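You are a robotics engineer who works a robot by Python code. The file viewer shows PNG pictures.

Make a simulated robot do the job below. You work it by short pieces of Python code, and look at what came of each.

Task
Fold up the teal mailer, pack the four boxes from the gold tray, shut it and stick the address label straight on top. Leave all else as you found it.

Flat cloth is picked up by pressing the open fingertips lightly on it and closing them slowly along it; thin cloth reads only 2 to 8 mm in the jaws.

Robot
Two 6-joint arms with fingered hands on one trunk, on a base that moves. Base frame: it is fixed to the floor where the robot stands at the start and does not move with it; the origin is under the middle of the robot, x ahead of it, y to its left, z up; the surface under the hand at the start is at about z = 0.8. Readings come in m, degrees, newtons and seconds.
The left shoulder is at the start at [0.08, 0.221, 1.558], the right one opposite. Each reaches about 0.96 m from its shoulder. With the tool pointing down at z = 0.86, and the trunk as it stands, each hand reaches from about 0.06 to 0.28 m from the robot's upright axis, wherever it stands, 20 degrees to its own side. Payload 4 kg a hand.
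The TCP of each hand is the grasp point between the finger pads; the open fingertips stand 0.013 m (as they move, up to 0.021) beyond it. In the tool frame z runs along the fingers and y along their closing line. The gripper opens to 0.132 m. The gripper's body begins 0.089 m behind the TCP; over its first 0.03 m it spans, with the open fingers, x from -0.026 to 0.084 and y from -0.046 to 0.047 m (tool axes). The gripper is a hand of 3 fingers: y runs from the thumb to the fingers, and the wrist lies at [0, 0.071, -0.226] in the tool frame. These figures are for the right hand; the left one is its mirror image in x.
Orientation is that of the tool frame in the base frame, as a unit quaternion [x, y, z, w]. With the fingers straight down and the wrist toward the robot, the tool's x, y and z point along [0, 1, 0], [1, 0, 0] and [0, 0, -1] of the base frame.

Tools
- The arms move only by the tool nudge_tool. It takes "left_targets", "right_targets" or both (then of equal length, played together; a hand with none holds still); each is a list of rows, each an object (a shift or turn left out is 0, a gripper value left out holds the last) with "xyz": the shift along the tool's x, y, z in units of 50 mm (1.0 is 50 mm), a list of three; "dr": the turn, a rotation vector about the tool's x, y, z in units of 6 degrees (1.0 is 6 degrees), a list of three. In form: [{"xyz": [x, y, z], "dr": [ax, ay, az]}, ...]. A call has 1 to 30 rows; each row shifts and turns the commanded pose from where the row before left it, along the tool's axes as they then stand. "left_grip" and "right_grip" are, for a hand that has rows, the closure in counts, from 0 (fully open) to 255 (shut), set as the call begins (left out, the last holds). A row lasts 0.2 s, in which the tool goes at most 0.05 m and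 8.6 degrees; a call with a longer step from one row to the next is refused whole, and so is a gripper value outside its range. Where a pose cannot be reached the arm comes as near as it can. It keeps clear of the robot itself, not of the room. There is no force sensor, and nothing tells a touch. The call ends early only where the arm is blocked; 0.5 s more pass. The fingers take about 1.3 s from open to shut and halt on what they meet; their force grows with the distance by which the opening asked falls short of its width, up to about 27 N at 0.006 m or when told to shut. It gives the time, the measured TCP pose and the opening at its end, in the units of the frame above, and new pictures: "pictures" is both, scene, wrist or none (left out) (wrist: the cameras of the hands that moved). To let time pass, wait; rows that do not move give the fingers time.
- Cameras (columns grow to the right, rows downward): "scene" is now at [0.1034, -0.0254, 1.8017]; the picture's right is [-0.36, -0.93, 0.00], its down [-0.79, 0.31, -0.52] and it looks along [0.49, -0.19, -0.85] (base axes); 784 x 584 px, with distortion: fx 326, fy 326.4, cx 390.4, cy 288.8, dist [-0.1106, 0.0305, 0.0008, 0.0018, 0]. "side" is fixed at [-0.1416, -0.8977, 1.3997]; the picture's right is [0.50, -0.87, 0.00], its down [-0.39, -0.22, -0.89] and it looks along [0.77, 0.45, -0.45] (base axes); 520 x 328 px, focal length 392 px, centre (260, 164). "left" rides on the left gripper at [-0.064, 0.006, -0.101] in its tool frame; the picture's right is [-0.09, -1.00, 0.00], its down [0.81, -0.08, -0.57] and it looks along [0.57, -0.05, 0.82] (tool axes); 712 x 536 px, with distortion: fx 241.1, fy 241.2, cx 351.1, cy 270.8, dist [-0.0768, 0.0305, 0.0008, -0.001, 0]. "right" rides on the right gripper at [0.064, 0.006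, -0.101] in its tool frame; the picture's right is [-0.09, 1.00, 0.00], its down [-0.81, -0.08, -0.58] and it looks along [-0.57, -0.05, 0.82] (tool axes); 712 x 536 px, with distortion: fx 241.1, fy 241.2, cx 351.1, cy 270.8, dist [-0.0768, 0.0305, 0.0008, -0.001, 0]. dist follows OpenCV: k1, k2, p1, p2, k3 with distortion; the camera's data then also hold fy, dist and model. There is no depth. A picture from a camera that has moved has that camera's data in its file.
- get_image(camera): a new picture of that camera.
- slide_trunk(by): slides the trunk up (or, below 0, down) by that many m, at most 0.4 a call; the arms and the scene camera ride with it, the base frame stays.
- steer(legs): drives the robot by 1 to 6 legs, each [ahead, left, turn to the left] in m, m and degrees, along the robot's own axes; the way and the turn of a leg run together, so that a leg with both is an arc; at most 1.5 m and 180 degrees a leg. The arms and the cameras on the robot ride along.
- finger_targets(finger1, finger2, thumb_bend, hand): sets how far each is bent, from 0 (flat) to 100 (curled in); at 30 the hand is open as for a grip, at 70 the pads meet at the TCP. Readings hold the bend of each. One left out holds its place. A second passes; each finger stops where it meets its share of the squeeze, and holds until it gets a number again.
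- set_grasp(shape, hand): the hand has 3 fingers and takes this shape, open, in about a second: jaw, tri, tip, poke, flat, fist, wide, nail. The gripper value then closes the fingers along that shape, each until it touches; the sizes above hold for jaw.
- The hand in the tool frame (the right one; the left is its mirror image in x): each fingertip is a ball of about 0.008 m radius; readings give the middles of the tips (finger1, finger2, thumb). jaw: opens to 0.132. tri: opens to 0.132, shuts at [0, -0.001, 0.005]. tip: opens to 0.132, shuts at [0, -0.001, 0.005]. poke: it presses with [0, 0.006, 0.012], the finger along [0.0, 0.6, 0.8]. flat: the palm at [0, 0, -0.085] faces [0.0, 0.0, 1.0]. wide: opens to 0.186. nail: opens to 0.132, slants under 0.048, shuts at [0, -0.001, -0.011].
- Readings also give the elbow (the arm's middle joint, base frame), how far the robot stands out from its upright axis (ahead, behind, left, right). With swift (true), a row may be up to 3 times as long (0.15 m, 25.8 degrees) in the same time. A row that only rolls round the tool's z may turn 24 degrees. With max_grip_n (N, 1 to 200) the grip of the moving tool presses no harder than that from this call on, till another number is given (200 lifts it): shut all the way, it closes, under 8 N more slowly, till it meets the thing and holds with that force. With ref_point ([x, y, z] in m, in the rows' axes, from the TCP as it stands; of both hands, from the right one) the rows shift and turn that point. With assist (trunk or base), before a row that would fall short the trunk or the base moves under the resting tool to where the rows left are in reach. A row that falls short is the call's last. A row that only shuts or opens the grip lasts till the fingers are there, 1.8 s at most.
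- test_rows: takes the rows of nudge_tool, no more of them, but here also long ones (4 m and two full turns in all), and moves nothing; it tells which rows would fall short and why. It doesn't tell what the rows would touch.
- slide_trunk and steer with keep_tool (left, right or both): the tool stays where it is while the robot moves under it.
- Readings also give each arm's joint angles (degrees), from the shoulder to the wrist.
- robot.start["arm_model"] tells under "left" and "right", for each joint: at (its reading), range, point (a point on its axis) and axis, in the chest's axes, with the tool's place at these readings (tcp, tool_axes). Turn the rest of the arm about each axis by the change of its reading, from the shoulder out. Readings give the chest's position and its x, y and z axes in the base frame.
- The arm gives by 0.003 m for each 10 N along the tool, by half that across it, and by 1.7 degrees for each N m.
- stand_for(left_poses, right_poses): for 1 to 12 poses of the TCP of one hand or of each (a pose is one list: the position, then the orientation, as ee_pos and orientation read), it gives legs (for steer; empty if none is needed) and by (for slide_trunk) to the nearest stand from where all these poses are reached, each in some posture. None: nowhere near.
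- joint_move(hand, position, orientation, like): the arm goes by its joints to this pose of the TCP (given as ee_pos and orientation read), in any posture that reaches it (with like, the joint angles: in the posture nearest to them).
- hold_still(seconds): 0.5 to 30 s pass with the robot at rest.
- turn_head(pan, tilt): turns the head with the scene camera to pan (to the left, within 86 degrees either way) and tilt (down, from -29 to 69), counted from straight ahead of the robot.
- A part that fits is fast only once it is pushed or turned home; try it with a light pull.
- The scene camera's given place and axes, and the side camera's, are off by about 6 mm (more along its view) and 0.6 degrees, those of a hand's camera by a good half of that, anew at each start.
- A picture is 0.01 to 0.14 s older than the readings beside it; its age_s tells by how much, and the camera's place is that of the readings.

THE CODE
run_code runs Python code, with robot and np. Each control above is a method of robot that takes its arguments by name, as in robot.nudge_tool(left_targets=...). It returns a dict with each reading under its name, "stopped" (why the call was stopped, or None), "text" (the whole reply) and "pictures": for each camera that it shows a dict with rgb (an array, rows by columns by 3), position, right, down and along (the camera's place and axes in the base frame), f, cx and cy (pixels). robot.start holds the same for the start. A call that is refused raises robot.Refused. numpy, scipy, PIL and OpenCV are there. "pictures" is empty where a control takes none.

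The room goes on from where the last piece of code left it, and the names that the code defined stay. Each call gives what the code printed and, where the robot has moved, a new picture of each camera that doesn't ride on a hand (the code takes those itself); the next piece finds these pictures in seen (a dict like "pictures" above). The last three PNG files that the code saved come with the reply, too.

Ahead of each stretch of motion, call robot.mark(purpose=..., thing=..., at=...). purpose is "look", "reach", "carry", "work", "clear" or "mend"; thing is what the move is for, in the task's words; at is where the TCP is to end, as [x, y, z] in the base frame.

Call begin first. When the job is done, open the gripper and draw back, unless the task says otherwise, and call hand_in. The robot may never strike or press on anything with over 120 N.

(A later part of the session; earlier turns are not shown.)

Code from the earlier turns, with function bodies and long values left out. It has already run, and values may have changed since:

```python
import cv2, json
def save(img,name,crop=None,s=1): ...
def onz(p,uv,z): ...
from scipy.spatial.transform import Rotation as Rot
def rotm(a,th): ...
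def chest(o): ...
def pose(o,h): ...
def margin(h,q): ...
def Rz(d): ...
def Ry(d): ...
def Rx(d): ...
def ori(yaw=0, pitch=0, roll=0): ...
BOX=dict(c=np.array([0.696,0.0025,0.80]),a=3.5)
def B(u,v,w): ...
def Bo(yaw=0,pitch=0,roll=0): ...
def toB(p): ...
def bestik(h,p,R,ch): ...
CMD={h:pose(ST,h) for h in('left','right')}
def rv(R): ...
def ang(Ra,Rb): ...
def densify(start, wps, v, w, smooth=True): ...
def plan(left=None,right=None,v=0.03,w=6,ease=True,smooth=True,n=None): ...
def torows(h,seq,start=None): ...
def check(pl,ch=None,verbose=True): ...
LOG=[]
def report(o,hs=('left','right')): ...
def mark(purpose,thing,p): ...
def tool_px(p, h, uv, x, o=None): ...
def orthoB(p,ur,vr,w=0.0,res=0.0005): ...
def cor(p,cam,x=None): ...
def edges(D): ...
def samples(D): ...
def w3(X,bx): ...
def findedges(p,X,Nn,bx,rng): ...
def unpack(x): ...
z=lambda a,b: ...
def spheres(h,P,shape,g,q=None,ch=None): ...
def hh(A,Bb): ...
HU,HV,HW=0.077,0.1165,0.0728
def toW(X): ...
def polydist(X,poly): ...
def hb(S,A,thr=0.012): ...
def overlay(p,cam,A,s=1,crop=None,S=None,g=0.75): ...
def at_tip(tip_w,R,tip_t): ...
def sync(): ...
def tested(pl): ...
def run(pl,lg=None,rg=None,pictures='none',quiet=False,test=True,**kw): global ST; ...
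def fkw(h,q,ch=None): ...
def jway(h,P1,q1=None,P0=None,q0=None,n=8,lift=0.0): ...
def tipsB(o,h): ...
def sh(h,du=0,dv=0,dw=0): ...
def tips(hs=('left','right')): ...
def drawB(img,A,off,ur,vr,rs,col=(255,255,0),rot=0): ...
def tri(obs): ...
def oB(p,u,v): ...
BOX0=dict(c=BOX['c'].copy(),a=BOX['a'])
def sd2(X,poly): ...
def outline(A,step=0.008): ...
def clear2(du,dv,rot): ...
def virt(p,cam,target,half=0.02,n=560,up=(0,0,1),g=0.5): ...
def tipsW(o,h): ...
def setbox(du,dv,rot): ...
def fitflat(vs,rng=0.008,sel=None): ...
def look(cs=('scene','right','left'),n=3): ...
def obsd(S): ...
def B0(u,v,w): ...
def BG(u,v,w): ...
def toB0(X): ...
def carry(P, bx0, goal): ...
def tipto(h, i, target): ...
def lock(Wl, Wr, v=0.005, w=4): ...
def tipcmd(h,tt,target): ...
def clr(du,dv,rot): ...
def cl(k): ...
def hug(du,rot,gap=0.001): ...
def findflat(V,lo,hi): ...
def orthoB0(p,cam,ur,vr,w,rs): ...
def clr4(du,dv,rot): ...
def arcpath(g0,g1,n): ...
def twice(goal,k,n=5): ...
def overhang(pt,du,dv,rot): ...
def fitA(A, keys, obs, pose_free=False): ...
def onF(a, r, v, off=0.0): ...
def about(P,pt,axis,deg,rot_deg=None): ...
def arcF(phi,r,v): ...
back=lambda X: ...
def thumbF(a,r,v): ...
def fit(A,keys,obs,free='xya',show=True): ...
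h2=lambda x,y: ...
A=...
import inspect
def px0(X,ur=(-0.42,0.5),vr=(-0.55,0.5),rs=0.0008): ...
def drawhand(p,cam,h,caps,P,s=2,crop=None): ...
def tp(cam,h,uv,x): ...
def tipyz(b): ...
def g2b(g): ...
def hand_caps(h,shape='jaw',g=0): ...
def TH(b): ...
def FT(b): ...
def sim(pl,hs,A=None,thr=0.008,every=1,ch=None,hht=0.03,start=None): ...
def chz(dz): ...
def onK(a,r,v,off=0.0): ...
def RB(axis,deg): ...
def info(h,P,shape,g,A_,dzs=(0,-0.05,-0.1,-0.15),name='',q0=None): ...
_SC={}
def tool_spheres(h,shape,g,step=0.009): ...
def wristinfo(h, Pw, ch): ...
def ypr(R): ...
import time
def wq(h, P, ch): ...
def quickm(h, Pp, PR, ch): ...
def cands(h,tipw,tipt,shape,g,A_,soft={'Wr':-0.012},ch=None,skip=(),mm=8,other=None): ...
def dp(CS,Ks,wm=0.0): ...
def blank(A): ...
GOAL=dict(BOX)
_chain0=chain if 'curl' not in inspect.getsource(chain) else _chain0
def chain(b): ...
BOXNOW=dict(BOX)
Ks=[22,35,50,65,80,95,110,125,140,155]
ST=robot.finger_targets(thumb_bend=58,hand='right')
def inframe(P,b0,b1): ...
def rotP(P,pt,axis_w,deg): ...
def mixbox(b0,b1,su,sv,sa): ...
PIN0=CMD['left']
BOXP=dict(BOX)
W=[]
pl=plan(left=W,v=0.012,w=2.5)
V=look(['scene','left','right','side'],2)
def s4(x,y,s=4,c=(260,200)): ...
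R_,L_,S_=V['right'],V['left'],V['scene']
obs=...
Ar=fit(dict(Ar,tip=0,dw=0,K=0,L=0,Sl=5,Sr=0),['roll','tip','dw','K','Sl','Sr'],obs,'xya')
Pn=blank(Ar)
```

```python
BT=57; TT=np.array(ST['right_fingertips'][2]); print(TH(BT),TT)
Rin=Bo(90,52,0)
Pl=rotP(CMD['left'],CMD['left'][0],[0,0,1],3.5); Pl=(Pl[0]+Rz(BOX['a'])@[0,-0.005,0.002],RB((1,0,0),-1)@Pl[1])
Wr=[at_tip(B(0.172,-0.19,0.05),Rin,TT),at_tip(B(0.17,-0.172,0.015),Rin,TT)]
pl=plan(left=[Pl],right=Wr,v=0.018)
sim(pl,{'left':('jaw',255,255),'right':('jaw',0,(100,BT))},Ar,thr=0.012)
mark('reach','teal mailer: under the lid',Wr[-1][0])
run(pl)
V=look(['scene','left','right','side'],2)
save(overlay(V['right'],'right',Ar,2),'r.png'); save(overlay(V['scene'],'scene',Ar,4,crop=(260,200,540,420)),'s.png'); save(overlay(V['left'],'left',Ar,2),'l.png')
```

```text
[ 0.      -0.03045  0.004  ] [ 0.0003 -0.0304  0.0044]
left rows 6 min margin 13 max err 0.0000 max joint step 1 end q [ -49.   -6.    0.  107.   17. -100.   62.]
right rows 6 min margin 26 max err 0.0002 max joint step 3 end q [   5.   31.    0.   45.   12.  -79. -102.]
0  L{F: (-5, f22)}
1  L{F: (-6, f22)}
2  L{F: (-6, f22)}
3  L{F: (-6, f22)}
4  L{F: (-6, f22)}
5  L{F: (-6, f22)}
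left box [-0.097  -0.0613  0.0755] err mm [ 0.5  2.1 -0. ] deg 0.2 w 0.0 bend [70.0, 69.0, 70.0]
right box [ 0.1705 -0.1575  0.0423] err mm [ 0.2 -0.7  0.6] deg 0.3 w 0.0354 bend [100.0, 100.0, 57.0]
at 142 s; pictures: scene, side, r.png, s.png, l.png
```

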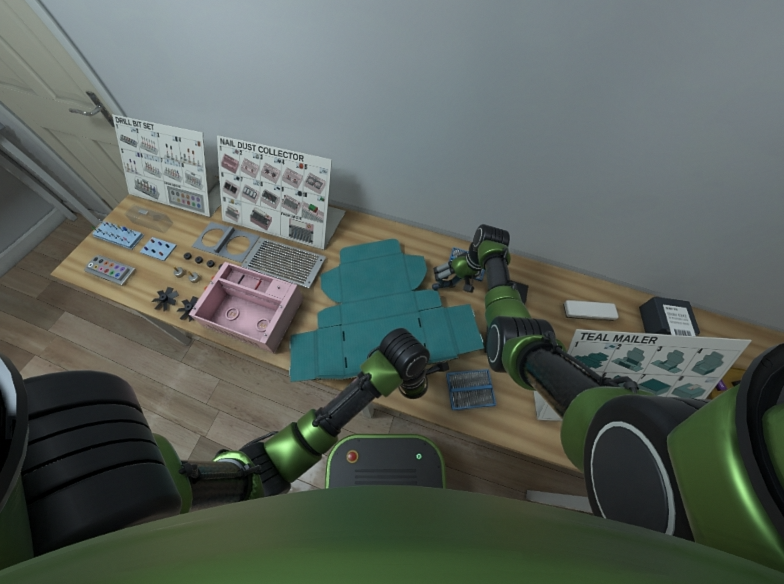

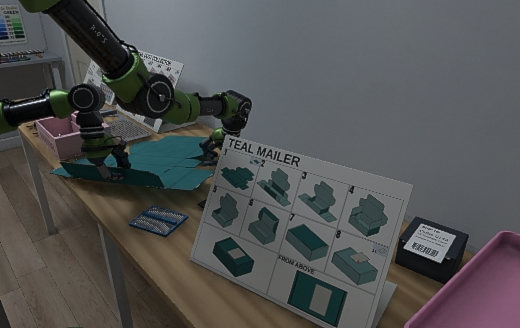

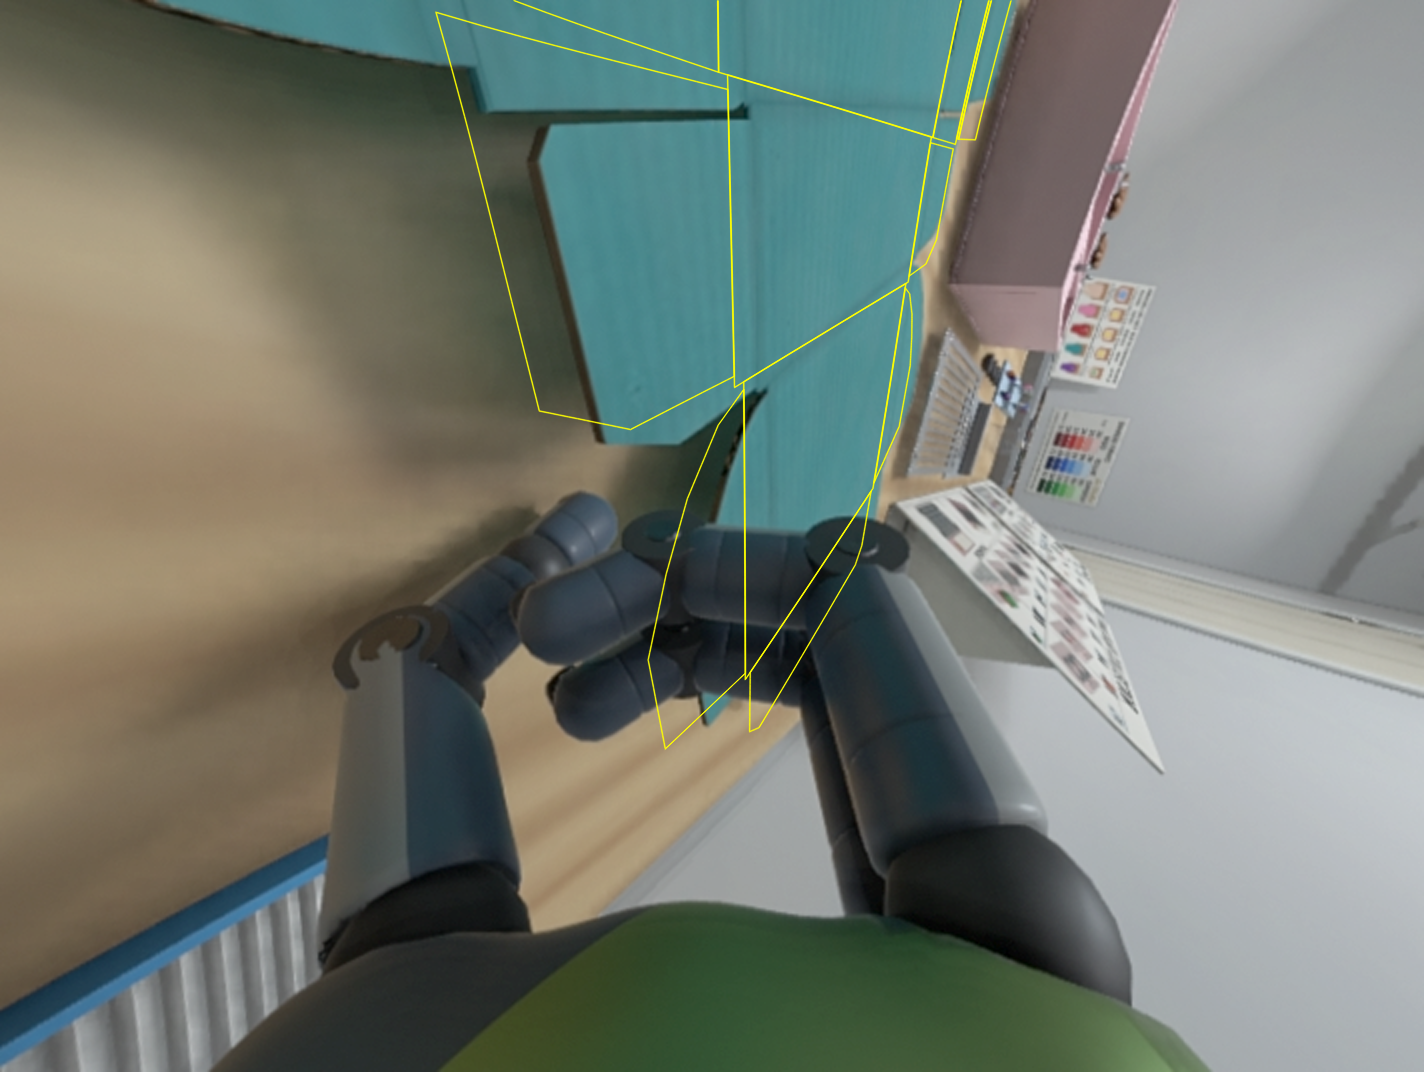

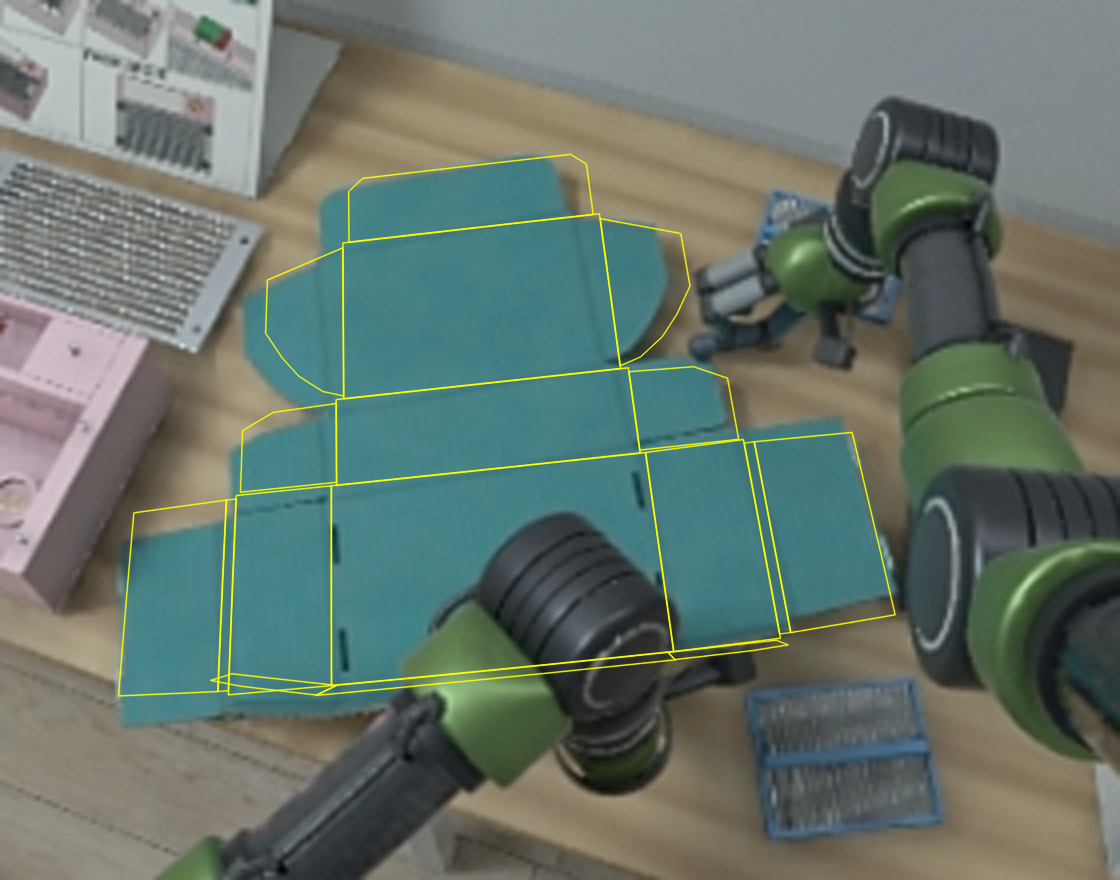

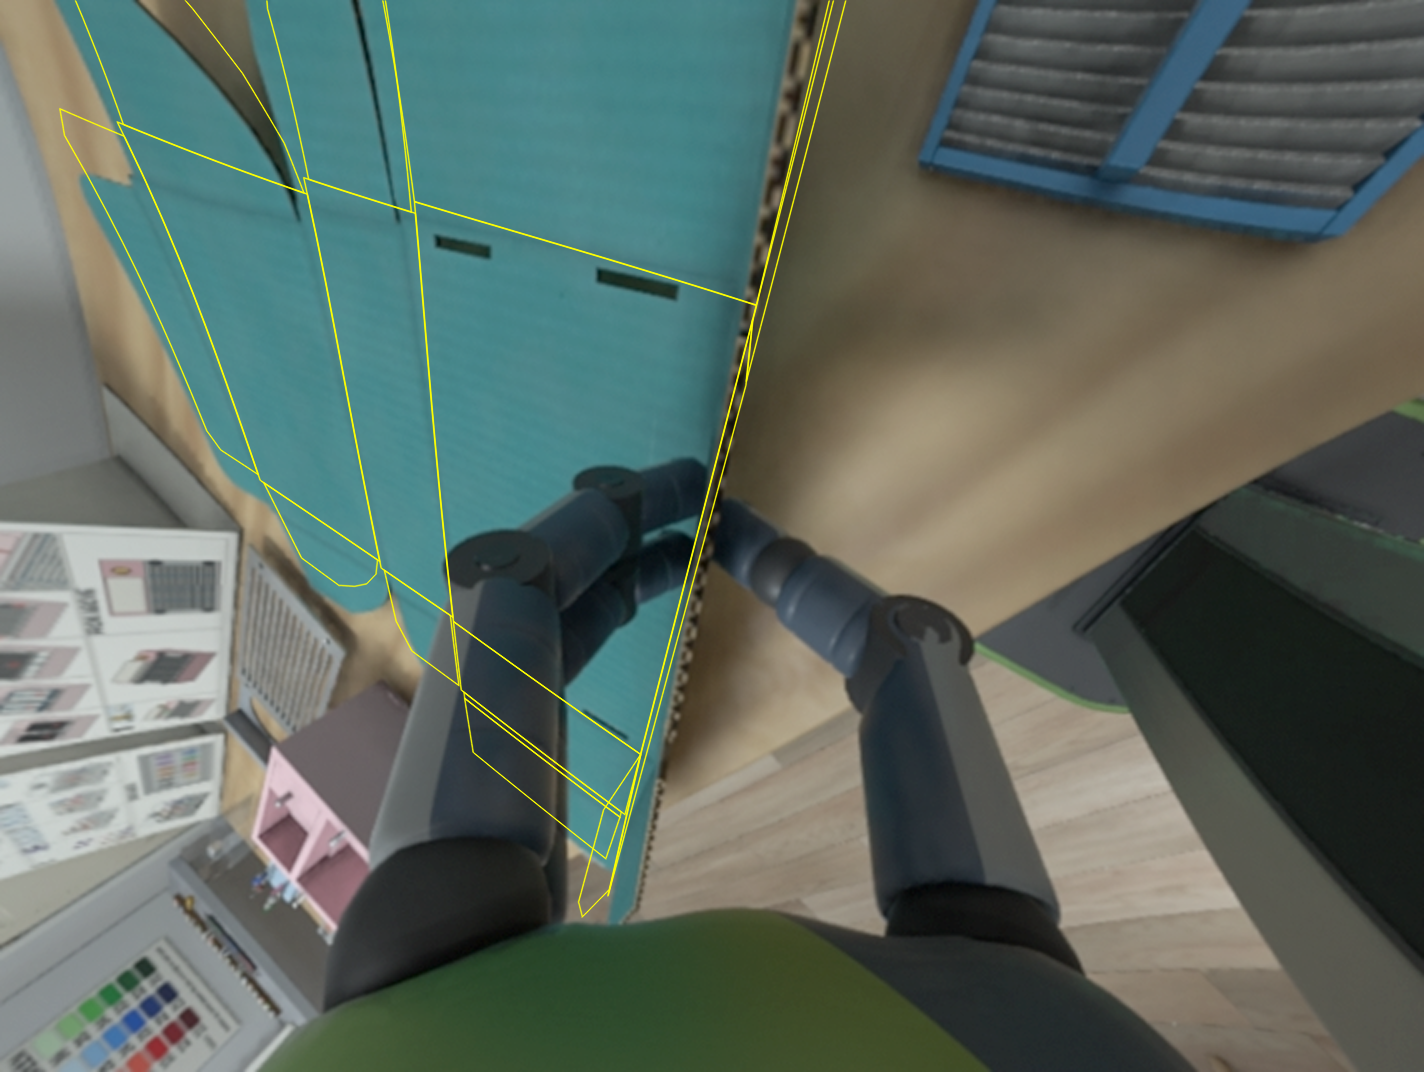

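```python
R_,L_,S_=V['right'],V['left'],V['scene']
obs=[('right',R_,('eKr',2),h2(605,442)),('right',R_,('eKr',3),h2(681,445)),('right',R_,('eKr',4),h2(755,390)),('right',R_,('eKr',0),h2(748,119)),('right',R_,('Sr',2),h2(484,111)),
('left',L_,('eKr',0),h2(397,221)),('left',L_,('eKr',4),h2(301,218)),('left',L_,('T',0),h2(132,184)),('left',L_,('Wl',4),h2(352,610)),
('scene',S_,('Il',1),s4(124,726)),('scene',S_,('Il',2),s4(124,542)),('scene',S_,('Ir',1),s4(890,592)),('scene',S_,('Ir',2),s4(840,417)),('scene',S_,('Wr',5),s4(657,227)),('scene',S_,('Wl',5),s4(243,301))]
Ar=fit(Ar,['roll','tip','dw','K','Sl','Sr'],obs,'xya')
Pn=blank(Ar); print(Pn['Wr'][:4].round(3)); tips(['right'])
# folding arc: optimise orientation, radius and depth at knots
from scipy.optimize import least_squares
KN=[15,40,65,90,110,130,155]
Ssp,rsp,nsp=tool_spheres('right','jaw',(100,BT),0.007); tipmask=np.array([n=='th2' for n in nsp])
def arcpose(K,x): 
    R=Rz(BOX['a'])@Rot.from_rotvec(x[:3]).as_matrix()@ori(90,60,0); return at_tip(onK(K,x[3],x[4],-0.0088),R,TT)
def resid(z):
    z=z.reshape(-1,5); r=[]
    for i in range(len(KN)-1):
        for s in(0,0.5)+((1,) if i==len(KN)-2 else ()):
            K=KN[i]*(1-s)+KN[i+1]*s; x=z[i]*(1-s)+z[i+1]*s; P=arcpose(K,x); X=toB(Ssp@P[1].T+P[0]); Pn=blank(dict(A,K=K))
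            for n in('Wr','eKr','L','K'):
                d=polydist(X,Pn[n])-rsp; need=np.where(tipmask,0.0,np.where([m[:2]=='th' for m in nsp],0.001,0.005))
                r.append(np.maximum(0,need-d).max()*1000)
            r.append(np.maximum(0,0.005-(X[:,2]-rsp)).max()*1000); r.append(max(0,25-quickm('right',P[0][None],P[1][None],chest(ST))[0])*0.3)
            r.append((x[3]-(0.094 if K<115 else 0.082))*250); r.append((x[4]+(0.108 if K<115 else 0.1))*200)
    r+=list((np.diff(z[:,:3],axis=0)*7).ravel())+list((np.diff(z[:,3:],axis=0)*150).ravel())+list((z[0,:3]-Rot.from_matrix(ori(90,52,0)@ori(90,60,0).T).as_rotvec())*12)
    return np.array(r)
def x0(zv,yv):
    zv=np.array(zv,float); zv/=np.linalg.norm(zv); yv=np.array(yv,float); yv-=zv*(yv@zv); yv/=np.linalg.norm(yv); return Rot.from_matrix(np.c_[np.cross(yv,zv),yv,zv]@ori(90,60,0).T).as_rotvec()
z0=np.array([np.r_[x0(a,b),0.094,-0.112] for a,b in[((0.1,0.8,-0.55),(-0.1,0.6,0.8)),((0.3,0.8,-0.45),(-0.27,0.6,0.73)),((0.4,0.85,-0.25),(-0.3,0.4,0.85)),((0.25,0.92,-0.2),(-0.3,0.3,0.9)),((0.05,0.95,-0.28),(-0.3,0.3,0.9)),((0,0.93,-0.35),(-0.3,0.3,0.9)),((0,0.93,-0.35),(-0.3,0.3,0.9))]])
t0=time.time(); s=least_squares(resid,z0.ravel(),x_scale=np.tile([0.1,0.1,0.1,0.005,0.005],len(KN)),diff_step=1e-3,max_nfev=25); ZK=s.x.reshape(-1,5); print(time.time()-t0,s.cost)
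def arcK(K,dr=0,dv=0): 
    x=np.array([np.interp(K,KN,ZK[:,j]) for j in range(5)]); return arcpose(K,x+[0,0,0,dr,dv])
for K in(15,27,40,52,65,78,90,100,110,120,130,142,155):
    P=arcK(K); print(K,ypr(P[1]),round(np.interp(K,KN,ZK[:,3]),3),round(np.interp(K,KN,ZK[:,4]),3),hb(spheres('right',P,'jaw',(100,BT)),dict(A,K=K),0.005))
```

```text
{'roll': -6.0, 'tip': -3.6, 'dw': 0.0, 'K': 2.5, 'Sl': 1.0, 'Sr': -2.8} box [-0.0939  0.0133  0.    ] 5.11 res [-0.7  1.2 -2.7  1.1  2.7 -3.6  0.8  0.9  0.1 -0.6  0.9  3.3 -0.6 -5.4
 -0.4  2.3  0.9 -0.7 -0.1  0.1  0.2 -0.2  0.6  0.8 -0.9  0.7 -1.  -1.1
 -0.3 -0.8]
[[ 0.153 -0.107  0.029]
 [ 0.159 -0.123  0.031]
 [ 0.175 -0.142  0.032]
 [ 0.194 -0.156  0.033]]
   right tipsB [[0.1446, -0.2185, 0.052], [0.1692, -0.2192, 0.0517], [0.1595, -0.1858, 0.0156]] tool [[0.0126, -0.0223, -0.0446], [-0.012, -0.0219, -0.0435], [0.0003, -0.0304, 0.0044]]
62.18928122520447 185.48480749090552
15 ('z', [0.11, 0.86, -0.5], 'y', [-0.08, 0.51, 0.86]) 0.092 -0.111 {'L': (2, 'th2'), 'Wr': (0, 'th1'), 'table': (4, 'th1')}
27 ('z', [0.22, 0.87, -0.44], 'y', [-0.22, 0.48, 0.85]) 0.092 -0.11 {'L': (2, 'th2'), 'Wr': (1, 'th1')}
40 ('z', [0.31, 0.88, -0.34], 'y', [-0.37, 0.45, 0.81]) 0.093 -0.109 {'L': (2, 'th2'), 'Wr': (1, 'th1')}
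52 ('z', [0.42, 0.86, -0.28], 'y', [-0.47, 0.47, 0.75]) 0.092 -0.11 {'L': (2, 'th2'), 'eKr': (4, 'th0'), 'Wr': (0, 'th1')}
65 ('z', [0.52, 0.83, -0.19], 'y', [-0.56, 0.5, 0.66]) 0.091 -0.111 {'L': (2, 'th2'), 'eKr': (1, 'th0'), 'Wr': (0, 'th1')}
78 ('z', [0.38, 0.85, -0.35], 'y', [-0.54, 0.52, 0.66]) 0.092 -0.11 {'L': (2, 'th2'), 'Wr': (-2, 'th1')}
90 ('z', [0.24, 0.84, -0.49], 'y', [-0.52, 0.54, 0.66]) 0.094 -0.109 {'L': (2, 'th2'), 'Wr': (-8, 'f22')}
100 ('z', [-0.05, 0.9, -0.43], 'y', [-0.46, 0.36, 0.81]) 0.092 -0.107 {'L': (2, 'th2'), 'Wr': (-8, 'f12')}
110 ('z', [-0.32, 0.9, -0.3], 'y', [-0.34, 0.19, 0.92]) 0.091 -0.106 {'L': (2, 'th2'), 'Wr': (2, 'th2')}
120 ('z', [-0.18, 0.93, -0.31], 'y', [-0.34, 0.24, 0.91]) 0.087 -0.103 {'L': (2, 'th2'), 'Wr': (3, 'th2')}
130 ('z', [-0.02, 0.95, -0.32], 'y', [-0.33, 0.29, 0.9]) 0.083 -0.1 {'K': (4, 'th2'), 'L': (2, 'th2'), 'eKr': (2, 'th1'), 'Wr': (2, 'th2')}
142 ('z', [-0.02, 0.94, -0.34], 'y', [-0.34, 0.31, 0.89]) 0.082 -0.1 {'K': (3, 'th2'), 'L': (2, 'th2'), 'eKr': (1, 'th1'), 'Wr': (2, 'th2')}
155 ('z', [-0.02, 0.94, -0.35], 'y', [-0.34, 0.33, 0.88]) 0.082 -0.1 {'K': (2, 'th2'), 'L': (2, 'th2'), 'eKr': (0, 'th1'), 'Wr': (1, 'th1')}
at 142 s; pictures: none, as the robot has not moved
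```

```python
from scipy.interpolate import RegularGridInterpolator
from scipy.ndimage import map_coordinates
rr_=np.arange(-0.05,0.35,0.001); vv_=np.arange(-0.35,0.05,0.001); G=np.stack(np.meshgrid(rr_,vv_,indexing='ij'),-1).reshape(-1,2)
pe=[(0.0,0.1),(0.0,-0.183),(0.008,-0.187),(0.055,-0.187),(0.0682,-0.163),(0.0705,-0.1135),(0.0735,0.1)]
pw=[(0.0735,0.1),(0.076,-0.1075),(0.082,-0.124),(0.098,-0.143),(0.117,-0.157),(0.142,-0.171),(0.194,-0.171),(0.218,-0.1075),(0.29,-0.1),(0.29,0.1)]
SDG=np.minimum(sd2(G,pe),sd2(G,pw)).reshape(len(rr_),len(vv_))
def sdp(r,v): return map_coordinates(SDG,[(np.asarray(r)+0.05)/0.001,(np.asarray(v)+0.35)/0.001],order=1,mode='nearest')
def optarc(bt,z0,KN,wv=120,fix0=None):
    S,rad,nm=tool_spheres('right','jaw',(100,bt),0.007); tt=TH(bt); S=S-tt; isth=np.array([n[:2]=='th' for n in nm]); tipm=np.linalg.norm(S,axis=1)<0.012
    Kd=np.arange(KN[0],KN[-1]+0.1,2.5); a=np.radians(Kd); er=np.c_[np.cos(a),0*a,np.sin(a)]; nn=np.c_[-np.sin(a),0*a,np.cos(a)]; R0=ori(90,60,0); Rw=Rz(BOX['a']); ch=chest(ST)
    def res(z,det=False):
        z=z.reshape(-1,5); x=np.stack([np.interp(Kd,KN,z[:,j]) for j in range(5)],1); R=Rot.from_rotvec(x[:,:3]).as_matrix()@R0
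        D=np.einsum('nij,kj->nki',R,S); r=x[:,3,None]+np.einsum('nki,ni->nk',D,er); v=x[:,4,None]+D[...,1]; n=-0.009+np.einsum('nki,ni->nk',D,nn)
        sd=sdp(r,v); c=rad+0.001+np.where(isth,0.0,0.004)
        lat=np.where(np.abs(n)<c,np.sqrt(np.maximum(c*c-n*n,0))-sd,-1); nor=c-np.abs(n)
        pf=np.maximum(0,np.where(isth,np.minimum(np.where(n>0,c-sd,lat),n+c),np.minimum(lat,nor*3)))*(~tipm)
        tipB=np.c_[HU+0*a,x[:,4],0*a]+er*x[:,3,None]-0.0098*nn; w=tipB[:,2,None]+D[...,2]-rad
        Rww=Rw@R; m=quickm('right',tipB@Rw.T+BOX['c']-Rww@tt,Rww,ch); edge=sdp(x[:,3],x[:,4])
        if det: return Kd,x,R,pf.max(1),[nm[i] for i in pf.argmax(1)],m,edge,w.min(1)
        out=[pf.max(1)*1000,np.maximum(0,0.004-w.min(1))*1000,np.maximum(0,22-m)*0.2,np.maximum(0,edge+0.016)*600,(x[:,3]-np.where(Kd<130,0.094,0.086))*np.where(Kd<130,40,100),(x[:,4]+0.105)*np.where(Kd<130,wv*0.3,wv*0.6),(np.diff(z[:,:3],axis=0)*7).ravel(),(np.diff(z[:,3:],axis=0)*150).ravel()]
        if fix0 is not None: out.append((z[0,:3]-fix0)*8)
        return np.concatenate(out)
    s=least_squares(res,z0.ravel(),x_scale=np.tile([0.1,0.1,0.1,0.005,0.005],len(KN)),diff_step=None,max_nfev=80)
    return s,res
KN=[15,40,65,85,105,125,140,155]
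seed=[((0.1,0.85,-0.45),(-0.1,0.5,0.85)),((0.25,0.9,-0.25),(-0.3,0.35,0.85)),((0.28,0.96,0.0),(-0.5,0.12,0.86)),((0.25,0.96,0.05),(-0.5,0.1,0.86)),((0.0,0.98,0.1),(-0.5,-0.1,0.86)),((-0.15,0.98,0.0),(-0.5,-0.1,0.86)),((-0.1,0.96,-0.2),(-0.4,0.1,0.9)),((-0.1,0.95,-0.28),(-0.37,0.2,0.9))]
z0=np.array([np.r_[x0(a,b),0.105,-0.125] for a,b in seed]); SOL={}
for bt in(57,45,35):
    t0=time.time(); s,res_=optarc(bt,z0,KN,fix0=x0((0,0.79,-0.62),(0,0.62,0.79))); SOL[bt]=s.x.reshape(-1,5); print(bt,'cost',round(s.cost,1),round(time.time()-t0))
    Kd,x,Rr,pf,pn,m,edge,wm=res_(s.x,True)
    for i in range(0,len(Kd),4): print('  ',Kd[i],Rr[i][:,2].round(2),Rr[i][:,1].round(2),x[i,3:].round(3),round(pf[max(0,i-2):i+2].max()*1000,1),pn[i],int(m[i]),round(edge[i]*1000))
```

```text
57 cost 2159.0 14
   15.0 [-0.41  0.57 -0.71] [-0.49  0.52  0.7 ] [ 0.059 -0.13 ] 1.5 th2 11 -11
   25.0 [-0.36  0.62 -0.7 ] [-0.52  0.49  0.7 ] [ 0.057 -0.129] 1.3 th1 22 -13
   35.0 [-0.31  0.67 -0.68] [-0.55  0.46  0.7 ] [ 0.054 -0.128] 0.0 f10 33 -16
   45.0 [-0.21  0.75 -0.63] [-0.6   0.41  0.68] [ 0.052 -0.123] 0.0 f10 40 -18
   55.0 [-0.07  0.84 -0.54] [-0.69  0.35  0.63] [ 0.051 -0.114] 0.0 f10 46 -19
   65.0 [ 0.05  0.91 -0.41] [-0.78  0.29  0.55] [ 0.05  -0.104] 1.1 th0 54 -20
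   75.0 [ 0.18  0.92 -0.35] [-0.88  0.31  0.37] [ 0.072 -0.122] 0.0 f10 59 2
   85.0 [ 0.28  0.92 -0.26] [-0.93  0.33  0.17] [ 0.094 -0.139] 0.0 f10 61 0
   95.0 [ 0.48  0.83 -0.28] [-0.76  0.55  0.33] [ 0.101 -0.145] 0.0 f10 73 0
   105.0 [ 0.65  0.69 -0.32] [-0.52  0.71  0.47] [ 0.108 -0.151] 9.7 f22 80 0
   115.0 [ 0.2   0.81 -0.55] [-0.43  0.58  0.7 ] [ 0.105 -0.148] 14.3 f10 35 0
   125.0 [-0.33  0.78 -0.54] [-0.22  0.49  0.84] [ 0.101 -0.145] 0.0 f10 9 0
   135.0 [-0.21  0.86 -0.46] [-0.44  0.33  0.83] [ 0.065 -0.117] 0.0 f10 26 -5
   145.0 [ 0.06  0.86 -0.51] [-0.35  0.5   0.79] [ 0.066 -0.1  ] 1.0 cam 35 -5
   155.0 [ 0.38  0.55 -0.74] [0.19 0.74 0.64] [ 0.103 -0.095] 0.0 f10 26 -27
45 cost 2886.7 12
   15.0 [-0.27  0.89 -0.36] [-0.4   0.24  0.89] [ 0.057 -0.11 ] 3.9 th1 5 -14
   25.0 [-0.44  0.76 -0.47] [-0.41  0.3   0.87] [ 0.053 -0.103] 4.6 th1 5 -18
   35.0 [-0.59  0.59 -0.55] [-0.43  0.34  0.84] [ 0.048 -0.096] 11.3 th0 2 -22
   45.0 [-0.57  0.53 -0.62] [-0.48  0.41  0.78] [ 0.042 -0.095] 4.9 f22 16 -28
   55.0 [-0.39  0.59 -0.71] [-0.52  0.5   0.7 ] [ 0.034 -0.1  ] 12.6 th0 29 -34
   65.0 [-0.19  0.61 -0.77] [-0.54  0.59  0.6 ] [ 0.026 -0.105] 12.4 th0 34 -26
   75.0 [ 0.15  0.71 -0.69] [-0.5   0.66  0.56] [ 0.047 -0.112] 8.7 th1 45 -23
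   85.0 [ 0.47  0.69 -0.54] [-0.44  0.72  0.53] [ 0.069 -0.12 ] 8.0 th2 62 -1
   95.0 [ 0.48  0.75 -0.45] [-0.01  0.52  0.85] [ 0.066 -0.124] 13.4 th1 38 -4
   105.0 [ 0.56  0.74 -0.36] [0.41 0.13 0.9 ] [ 0.064 -0.128] 15.0 th1 24 -6
   115.0 [ 0.59  0.75 -0.32] [0.3  0.16 0.94] [ 0.065 -0.128] 8.9 f12 29 -5
   125.0 [ 0.61  0.75 -0.26] [0.18 0.19 0.96] [ 0.066 -0.128] 7.5 th2 36 -3
   135.0 [ 0.48  0.86 -0.18] [0.24 0.07 0.97] [ 0.066 -0.134] 8.5 th2 25 -3
   145.0 [ 0.42  0.9  -0.14] [0.25 0.03 0.97] [ 0.066 -0.135] 6.3 th2 22 -3
   155.0 [ 0.45  0.88 -0.16] [0.2  0.08 0.98] [ 0.065 -0.132] 5.1 th2 27 -4
35 cost 2819.1 8
   15.0 [ 0.08  0.87 -0.49] [-0.11  0.49  0.86] [ 0.091 -0.135] 0.9 th2 32 0
   25.0 [ 0.15  0.89 -0.43] [-0.18  0.46  0.87] [ 0.091 -0.134] 0.8 th2 37 0
   35.0 [ 0.2   0.9  -0.38] [-0.26  0.42  0.87] [ 0.09  -0.134] 0.6 th2 39 0
   45.0 [ 0.25  0.92 -0.3 ] [-0.33  0.37  0.87] [ 0.09  -0.133] 0.4 th2 41 0
   55.0 [ 0.28  0.94 -0.21] [-0.39  0.31  0.86] [ 0.09  -0.133] 0.0 f10 43 0
   65.0 [ 0.31  0.94 -0.11] [-0.46  0.25  0.85] [ 0.09  -0.133] 0.0 f10 44 0
   75.0 [ 0.34  0.94 -0.09] [-0.48  0.25  0.84] [ 0.089 -0.133] 0.0 f10 45 0
   85.0 [ 0.36  0.93 -0.06] [-0.5   0.25  0.83] [ 0.089 -0.132] 0.0 f10 46 0
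   95.0 [0.21 0.98 0.06] [-0.57  0.08  0.82] [ 0.09  -0.134] 0.0 f10 37 0
   105.0 [0.05 0.98 0.17] [-0.62 -0.1   0.78] [ 0.092 -0.136] 3.1 f21 28 0
   115.0 [-0.08  0.99  0.12] [-0.55 -0.14  0.82] [ 0.093 -0.137] 3.4 f10 21 0
   125.0 [-0.22  0.97  0.07] [-0.48 -0.17  0.86] [ 0.094 -0.138] 0.0 f10 16 0
   135.0 [-0.14  0.98 -0.11] [-0.44  0.04  0.9 ] [ 0.093 -0.137] 0.0 f10 18 0
   145.0 [-0.1   0.97 -0.23] [-0.4   0.17  0.9 ] [ 0.092 -0.136] 0.0 f10 20 0
   155.0 [-0.1   0.95 -0.28] [-0.38  0.23  0.9 ] [ 0.092 -0.136] 0.0 f10 21 0
at 142 s; pictures: none, as the robot has not moved
```

```python
from scipy.ndimage import distance_transform_edt as edt
im=np.zeros((len(rr_),len(vv_)),np.uint8)
for poly in(pe,pw,[(0.06,0.1),(0.06,-0.1075),(0.09,-0.1075),(0.09,0.1)]): cv2.fillPoly(im,[np.round([[(v+0.35)/0.001,(r+0.05)/0.001] for r,v in poly]).astype(np.int32)],1)
SDG=(edt(im==0)-edt(im==1)+0.5*(2*im.astype(float)-1))*0.001
from scipy.ndimage import gaussian_filter
SDG=gaussian_filter(SDG,1.0)
for bt in(57,45,35):
    t0=time.time(); s,res_=optarc(bt,z0,KN,fix0=x0((0,0.79,-0.62),(0,0.62,0.79))); SOL[bt]=s.x.reshape(-1,5); print(bt,'cost',round(s.cost,1),round(time.time()-t0))
    Kd,x,Rr,pf,pn,m,edge,wm=res_(s.x,True)
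    for i in range(0,len(Kd),4): print('  ',Kd[i],Rr[i][:,2].round(2),Rr[i][:,1].round(2),x[i,3:].round(3),round(pf[max(0,i-2):i+2].max()*1000,1),pn[i],int(m[i]),round(edge[i]*1000))
```

```text
57 cost 76.9 10
   15.0 [ 0.13  0.88 -0.45] [-0.15  0.47  0.87] [ 0.095 -0.114] 0.5 th1 21 -16
   25.0 [ 0.21  0.91 -0.36] [-0.22  0.4   0.89] [ 0.095 -0.114] 0.0 f10 31 -16
   35.0 [ 0.27  0.93 -0.26] [-0.3   0.33  0.9 ] [ 0.095 -0.114] 0.0 f10 39 -16
   45.0 [ 0.31  0.94 -0.15] [-0.37  0.27  0.89] [ 0.096 -0.115] 0.0 f10 44 -16
   55.0 [ 0.33  0.94 -0.05] [-0.45  0.2   0.87] [ 0.097 -0.116] 0.1 f10 46 -16
   65.0 [0.34 0.94 0.06] [-0.52  0.14  0.84] [ 0.098 -0.117] 0.0 f10 46 -16
   75.0 [0.31 0.93 0.2 ] [-0.61  0.03  0.79] [ 0.101 -0.122] 0.0 f10 37 -16
   85.0 [0.27 0.9  0.34] [-0.7  -0.06  0.71] [ 0.105 -0.127] 0.1 th0 25 -16
   95.0 [0.2  0.9  0.39] [-0.69 -0.15  0.71] [ 0.11  -0.132] 0.6 f21 22 -16
   105.0 [0.14 0.89 0.43] [-0.67 -0.24  0.7 ] [ 0.116 -0.138] 1.0 f10 17 -14
   115.0 [-0.14  0.96  0.24] [-0.64 -0.27  0.72] [ 0.113 -0.136] 1.5 f10 17 -15
   125.0 [-0.41  0.91  0.04] [-0.61 -0.31  0.73] [ 0.109 -0.133] 1.2 f10 17 -15
   135.0 [-0.47  0.88 -0.04] [-0.6  -0.29  0.75] [ 0.099 -0.12 ] 0.6 f10 19 -16
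   145.0 [-0.49  0.86 -0.1 ] [-0.6  -0.26  0.75] [ 0.094 -0.111] 0.0 f10 21 -16
   155.0 [-0.49  0.86 -0.14] [-0.62 -0.24  0.74] [ 0.092 -0.107] 0.1 th1 22 -16
45 cost 64.1 9
   15.0 [ 0.19  0.95 -0.24] [-0.22  0.28  0.94] [ 0.096 -0.113] 1.0 th1 19 -17
   25.0 [ 0.21  0.97 -0.15] [-0.28  0.2   0.94] [ 0.097 -0.113] 0.2 f10 22 -18
   35.0 [ 0.22  0.97 -0.06] [-0.34  0.13  0.93] [ 0.097 -0.113] 0.0 f10 25 -18
   45.0 [0.22 0.98 0.03] [-0.4   0.06  0.92] [ 0.099 -0.114] 0.0 f10 27 -19
   55.0 [0.2  0.98 0.1 ] [-0.46  0.    0.89] [ 0.1   -0.116] 0.0 f10 28 -19
   65.0 [0.17 0.97 0.17] [-0.52 -0.06  0.85] [ 0.102 -0.118] 0.0 f10 29 -19
   75.0 [0.11 0.97 0.23] [-0.58 -0.13  0.8 ] [ 0.105 -0.123] 0.0 f10 26 -18
   85.0 [0.03 0.96 0.28] [-0.64 -0.19  0.75] [ 0.108 -0.129] 0.0 f10 22 -17
   95.0 [-0.06  0.96  0.27] [-0.66 -0.24  0.71] [ 0.111 -0.132] 0.3 f10 21 -17
   105.0 [-0.16  0.95  0.25] [-0.68 -0.29  0.67] [ 0.114 -0.136] 0.4 f10 20 -16
   115.0 [-0.29  0.94  0.19] [-0.59 -0.33  0.74] [ 0.11  -0.133] 0.6 f10 17 -16
   125.0 [-0.43  0.9   0.13] [-0.48 -0.35  0.8 ] [ 0.106 -0.13 ] 1.0 f10 13 -15
   135.0 [-0.35  0.94  0.05] [-0.49 -0.23  0.84] [ 0.098 -0.116] 0.3 f10 16 -17
   145.0 [-0.31  0.95 -0.02] [-0.5  -0.15  0.85] [ 0.093 -0.109] 0.0 f10 19 -16
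   155.0 [-0.3   0.95 -0.08] [-0.53 -0.1   0.84] [ 0.092 -0.107] 0.1 th1 22 -16
35 cost 58.0 13
   15.0 [ 0.32  0.95 -0.01] [-0.3   0.11  0.95] [ 0.096 -0.117] 0.6 th2 20 -15
   25.0 [0.3  0.95 0.06] [-0.38  0.06  0.92] [ 0.096 -0.116] 0.5 th1 21 -15
   35.0 [0.27 0.95 0.14] [-0.45  0.    0.89] [ 0.096 -0.115] 0.1 f10 21 -16
   45.0 [0.23 0.96 0.18] [-0.5  -0.05  0.87] [ 0.096 -0.115] 0.1 f10 22 -16
   55.0 [0.17 0.96 0.21] [-0.52 -0.09  0.85] [ 0.096 -0.114] 0.0 th1 24 -16
   65.0 [0.12 0.97 0.23] [-0.54 -0.13  0.83] [ 0.095 -0.113] 0.0 f10 25 -16
   75.0 [0.07 0.96 0.26] [-0.56 -0.17  0.81] [ 0.097 -0.115] 0.0 f10 26 -17
   85.0 [0.03 0.96 0.29] [-0.58 -0.22  0.79] [ 0.098 -0.117] 0.0 f10 26 -17
   95.0 [-0.02  0.94  0.33] [-0.59 -0.28  0.76] [ 0.101 -0.122] 0.0 f10 23 -16
   105.0 [-0.06  0.93  0.37] [-0.6  -0.33  0.73] [ 0.105 -0.127] 0.3 th2 19 -16
   115.0 [-0.15  0.93  0.34] [-0.51 -0.37  0.78] [ 0.104 -0.126] 0.5 f10 16 -16
   125.0 [-0.25  0.92  0.31] [-0.42 -0.39  0.82] [ 0.103 -0.125] 0.5 f10 13 -15
   135.0 [-0.22  0.96  0.16] [-0.45 -0.25  0.86] [ 0.097 -0.117] 0.6 f10 15 -16
   145.0 [-0.19  0.98  0.03] [-0.48 -0.12  0.87] [ 0.094 -0.111] 0.1 f10 19 -16
   155.0 [-0.16  0.99 -0.06] [-0.48 -0.02  0.87] [ 0.093 -0.108] 0.0 f10 22 -16
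at 142 s; pictures: none, as the robot has not moved
```

```python
src=inspect.getsource(optarc).replace("def optarc(bt,z0,KN,wv=120,fix0=None):","def optarc(bt,z0,KN,wv=120,fix0=None,bf=100):").replace("(100,bt)","(bf,bt)").replace("w=tipB[:,2,None]+D[...,2]-rad","w=tipB[:,2,None]+D[...,2]-rad-np.array([0.04*(q_ in('wrist','neck'))+0.01*(q_ in('cam','palm')) for q_ in nm])")
exec(src)
z0=np.array([np.r_[x0(a,b),0.095,-0.115] for a,b in seed])
for bf,bt in((0,57),(10,57),(0,45)):
    t0=time.time(); s,res_=optarc(bt,z0,KN,fix0=x0((0,0.79,-0.62),(0,0.62,0.79)),bf=bf); SOL[bf,bt]=s.x.reshape(-1,5); print(bf,bt,'cost',round(s.cost,1),round(time.time()-t0))
    Kd,x,Rr,pf,pn,m,edge,wm=res_(s.x,True)
    for i in range(0,len(Kd),4): print('  ',Kd[i],Rr[i][:,2].round(2),Rr[i][:,1].round(2),x[i,3:].round(3),round(pf[max(0,i-2):i+2].max()*1000,1),pn[i],int(m[i]),round(edge[i]*1000))
```

```text
0 57 cost 10.1 13
   15.0 [ 0.11  0.9  -0.43] [-0.2   0.44  0.87] [ 0.097 -0.109] 0.9 th1 19 -19
   25.0 [ 0.1   0.92 -0.37] [-0.23  0.39  0.89] [ 0.096 -0.109] 0.0 f10 23 -18
   35.0 [ 0.09  0.94 -0.32] [-0.26  0.33  0.91] [ 0.095 -0.108] 0.0 f10 27 -17
   45.0 [ 0.08  0.96 -0.27] [-0.3   0.28  0.91] [ 0.094 -0.108] 0.0 f10 31 -17
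   55.0 [ 0.06  0.97 -0.22] [-0.33  0.23  0.92] [ 0.094 -0.108] 0.0 f10 35 -17
   65.0 [ 0.04  0.98 -0.17] [-0.36  0.17  0.92] [ 0.094 -0.108] 0.0 f10 35 -17
   75.0 [ 0.01  0.99 -0.12] [-0.4   0.11  0.91] [ 0.094 -0.108] 0.0 f10 33 -17
   85.0 [-0.03  1.   -0.06] [-0.44  0.04  0.9 ] [ 0.094 -0.108] 0.0 f10 31 -17
   95.0 [-0.07  1.   -0.01] [-0.47 -0.02  0.88] [ 0.095 -0.109] 0.0 f10 29 -17
   105.0 [-0.11  0.99  0.04] [-0.5  -0.09  0.86] [ 0.095 -0.11 ] 0.0 f10 27 -17
   115.0 [-0.15  0.99  0.02] [-0.51 -0.1   0.85] [ 0.094 -0.109] 0.1 f10 26 -17
   125.0 [-0.18  0.98  0.01] [-0.53 -0.11  0.84] [ 0.093 -0.108] 0.0 f10 25 -16
   135.0 [-0.2   0.98 -0.07] [-0.56 -0.05  0.83] [ 0.092 -0.105] 0.0 f10 27 -16
   145.0 [-0.21  0.97 -0.15] [-0.59 -0.    0.81] [ 0.091 -0.103] 0.0 f10 28 -16
   155.0 [-0.23  0.95 -0.23] [-0.63  0.04  0.78] [ 0.091 -0.103] 0.1 th1 30 -16
10 57 cost 16.0 6
   15.0 [ 0.13  0.88 -0.46] [-0.11  0.47  0.88] [ 0.095 -0.114] 0.7 th1 20 -16
   25.0 [ 0.15  0.91 -0.39] [-0.16  0.41  0.9 ] [ 0.095 -0.113] 0.0 f10 27 -16
   35.0 [ 0.18  0.93 -0.32] [-0.21  0.36  0.91] [ 0.095 -0.111] 0.0 f10 34 -16
   45.0 [ 0.19  0.95 -0.26] [-0.25  0.3   0.92] [ 0.094 -0.111] 0.0 f10 40 -16
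   55.0 [ 0.19  0.96 -0.19] [-0.29  0.24  0.92] [ 0.094 -0.111] 0.0 f10 40 -17
   65.0 [ 0.19  0.97 -0.13] [-0.33  0.19  0.92] [ 0.095 -0.11 ] 0.0 f10 40 -17
   75.0 [ 0.16  0.99 -0.06] [-0.37  0.12  0.92] [ 0.095 -0.111] 0.0 f10 37 -17
   85.0 [ 0.12  0.99 -0.  ] [-0.41  0.05  0.91] [ 0.096 -0.112] 0.0 f10 35 -17
   95.0 [0.04 1.   0.05] [-0.44 -0.02  0.9 ] [ 0.098 -0.115] 0.0 f10 31 -18
   105.0 [-0.03  0.99  0.1 ] [-0.47 -0.1   0.88] [ 0.1   -0.117] 0.0 f10 27 -18
   115.0 [-0.1   0.99  0.07] [-0.48 -0.11  0.87] [ 0.099 -0.117] 0.4 f10 25 -18
   125.0 [-0.17  0.98  0.05] [-0.5  -0.13  0.86] [ 0.099 -0.116] 0.2 f10 24 -18
   135.0 [-0.18  0.98 -0.08] [-0.51 -0.03  0.86] [ 0.095 -0.11 ] 0.0 f10 25 -17
   145.0 [-0.2   0.96 -0.18] [-0.52  0.05  0.85] [ 0.092 -0.107] 0.0 f10 27 -16
   155.0 [-0.22  0.94 -0.28] [-0.55  0.12  0.83] [ 0.092 -0.106] 0.1 th1 28 -16
0 45 cost 13.9 11
   15.0 [ 0.17  0.96 -0.24] [-0.23  0.28  0.93] [ 0.095 -0.113] 1.0 th1 18 -16
   25.0 [ 0.17  0.97 -0.19] [-0.27  0.23  0.93] [ 0.095 -0.112] 0.5 f10 23 -16
   35.0 [ 0.17  0.98 -0.13] [-0.32  0.18  0.93] [ 0.094 -0.111] 0.0 f10 27 -16
   45.0 [ 0.17  0.98 -0.09] [-0.35  0.14  0.93] [ 0.094 -0.11 ] 0.0 f10 34 -16
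   55.0 [ 0.16  0.98 -0.06] [-0.38  0.12  0.92] [ 0.094 -0.11 ] 0.0 f10 40 -16
   65.0 [ 0.16  0.99 -0.04] [-0.41  0.11  0.9 ] [ 0.094 -0.11 ] 0.0 f10 38 -17
   75.0 [ 0.14  0.99 -0.02] [-0.44  0.08  0.9 ] [ 0.094 -0.11 ] 0.0 f10 36 -16
   85.0 [ 0.11  0.99 -0.  ] [-0.46  0.06  0.89] [ 0.094 -0.11 ] 0.0 f10 34 -16
   95.0 [ 0.07  1.   -0.01] [-0.47  0.04  0.88] [ 0.094 -0.109] 0.0 f10 32 -16
   105.0 [ 0.02  1.   -0.02] [-0.48  0.03  0.88] [ 0.094 -0.109] 0.0 f10 29 -16
   115.0 [-0.02  1.   -0.06] [-0.48  0.04  0.88] [ 0.093 -0.108] 0.0 th1 27 -16
   125.0 [-0.07  0.99 -0.09] [-0.47  0.05  0.88] [ 0.093 -0.107] 0.0 f10 26 -16
   135.0 [-0.1   0.98 -0.15] [-0.46  0.09  0.88] [ 0.092 -0.105] 0.0 f10 25 -16
   145.0 [-0.11  0.97 -0.2 ] [-0.45  0.13  0.88] [ 0.092 -0.105] 0.0 f10 25 -16
   155.0 [-0.13  0.96 -0.25] [-0.44  0.17  0.88] [ 0.092 -0.105] 0.0 th1 26 -16
at 142 s; pictures: none, as the robot has not moved
```

```python
mark('reach','teal mailer: under the lid',CMD['right'][0])
ST=robot.finger_targets(finger1=0,finger2=0,hand='right'); LOG.append(ST); print(ST['right_bend'],ST['right_fingertips'])
if ST['right_bend'][0]>3:
    ST=robot.hold_still(seconds=1.2); LOG.append(ST); print(ST['right_bend'],ST['right_fingertips'])
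V=look(['scene','left','right','side'],2)
save(drawhand(V['right'],'right','right',hand_caps('right','jaw',(0,BT)),pose(ST,'right'),2),'r.png')
save(overlay(V['right'],'right',Ar,1),'r2.png')
```

```text
[64.0, 64.0, 57.0] [[0.0116, 0.0211, -0.0018], [-0.0122, 0.0207, -0.0023], [0.0003, -0.0304, 0.0044]]
[29.0, 28.0, 57.0] [[0.0128, 0.0766, -0.0004], [-0.0127, 0.0779, -0.0008], [0.0003, -0.0304, 0.0044]]
at 144 s; pictures: scene, side, r.png, r2.png
```

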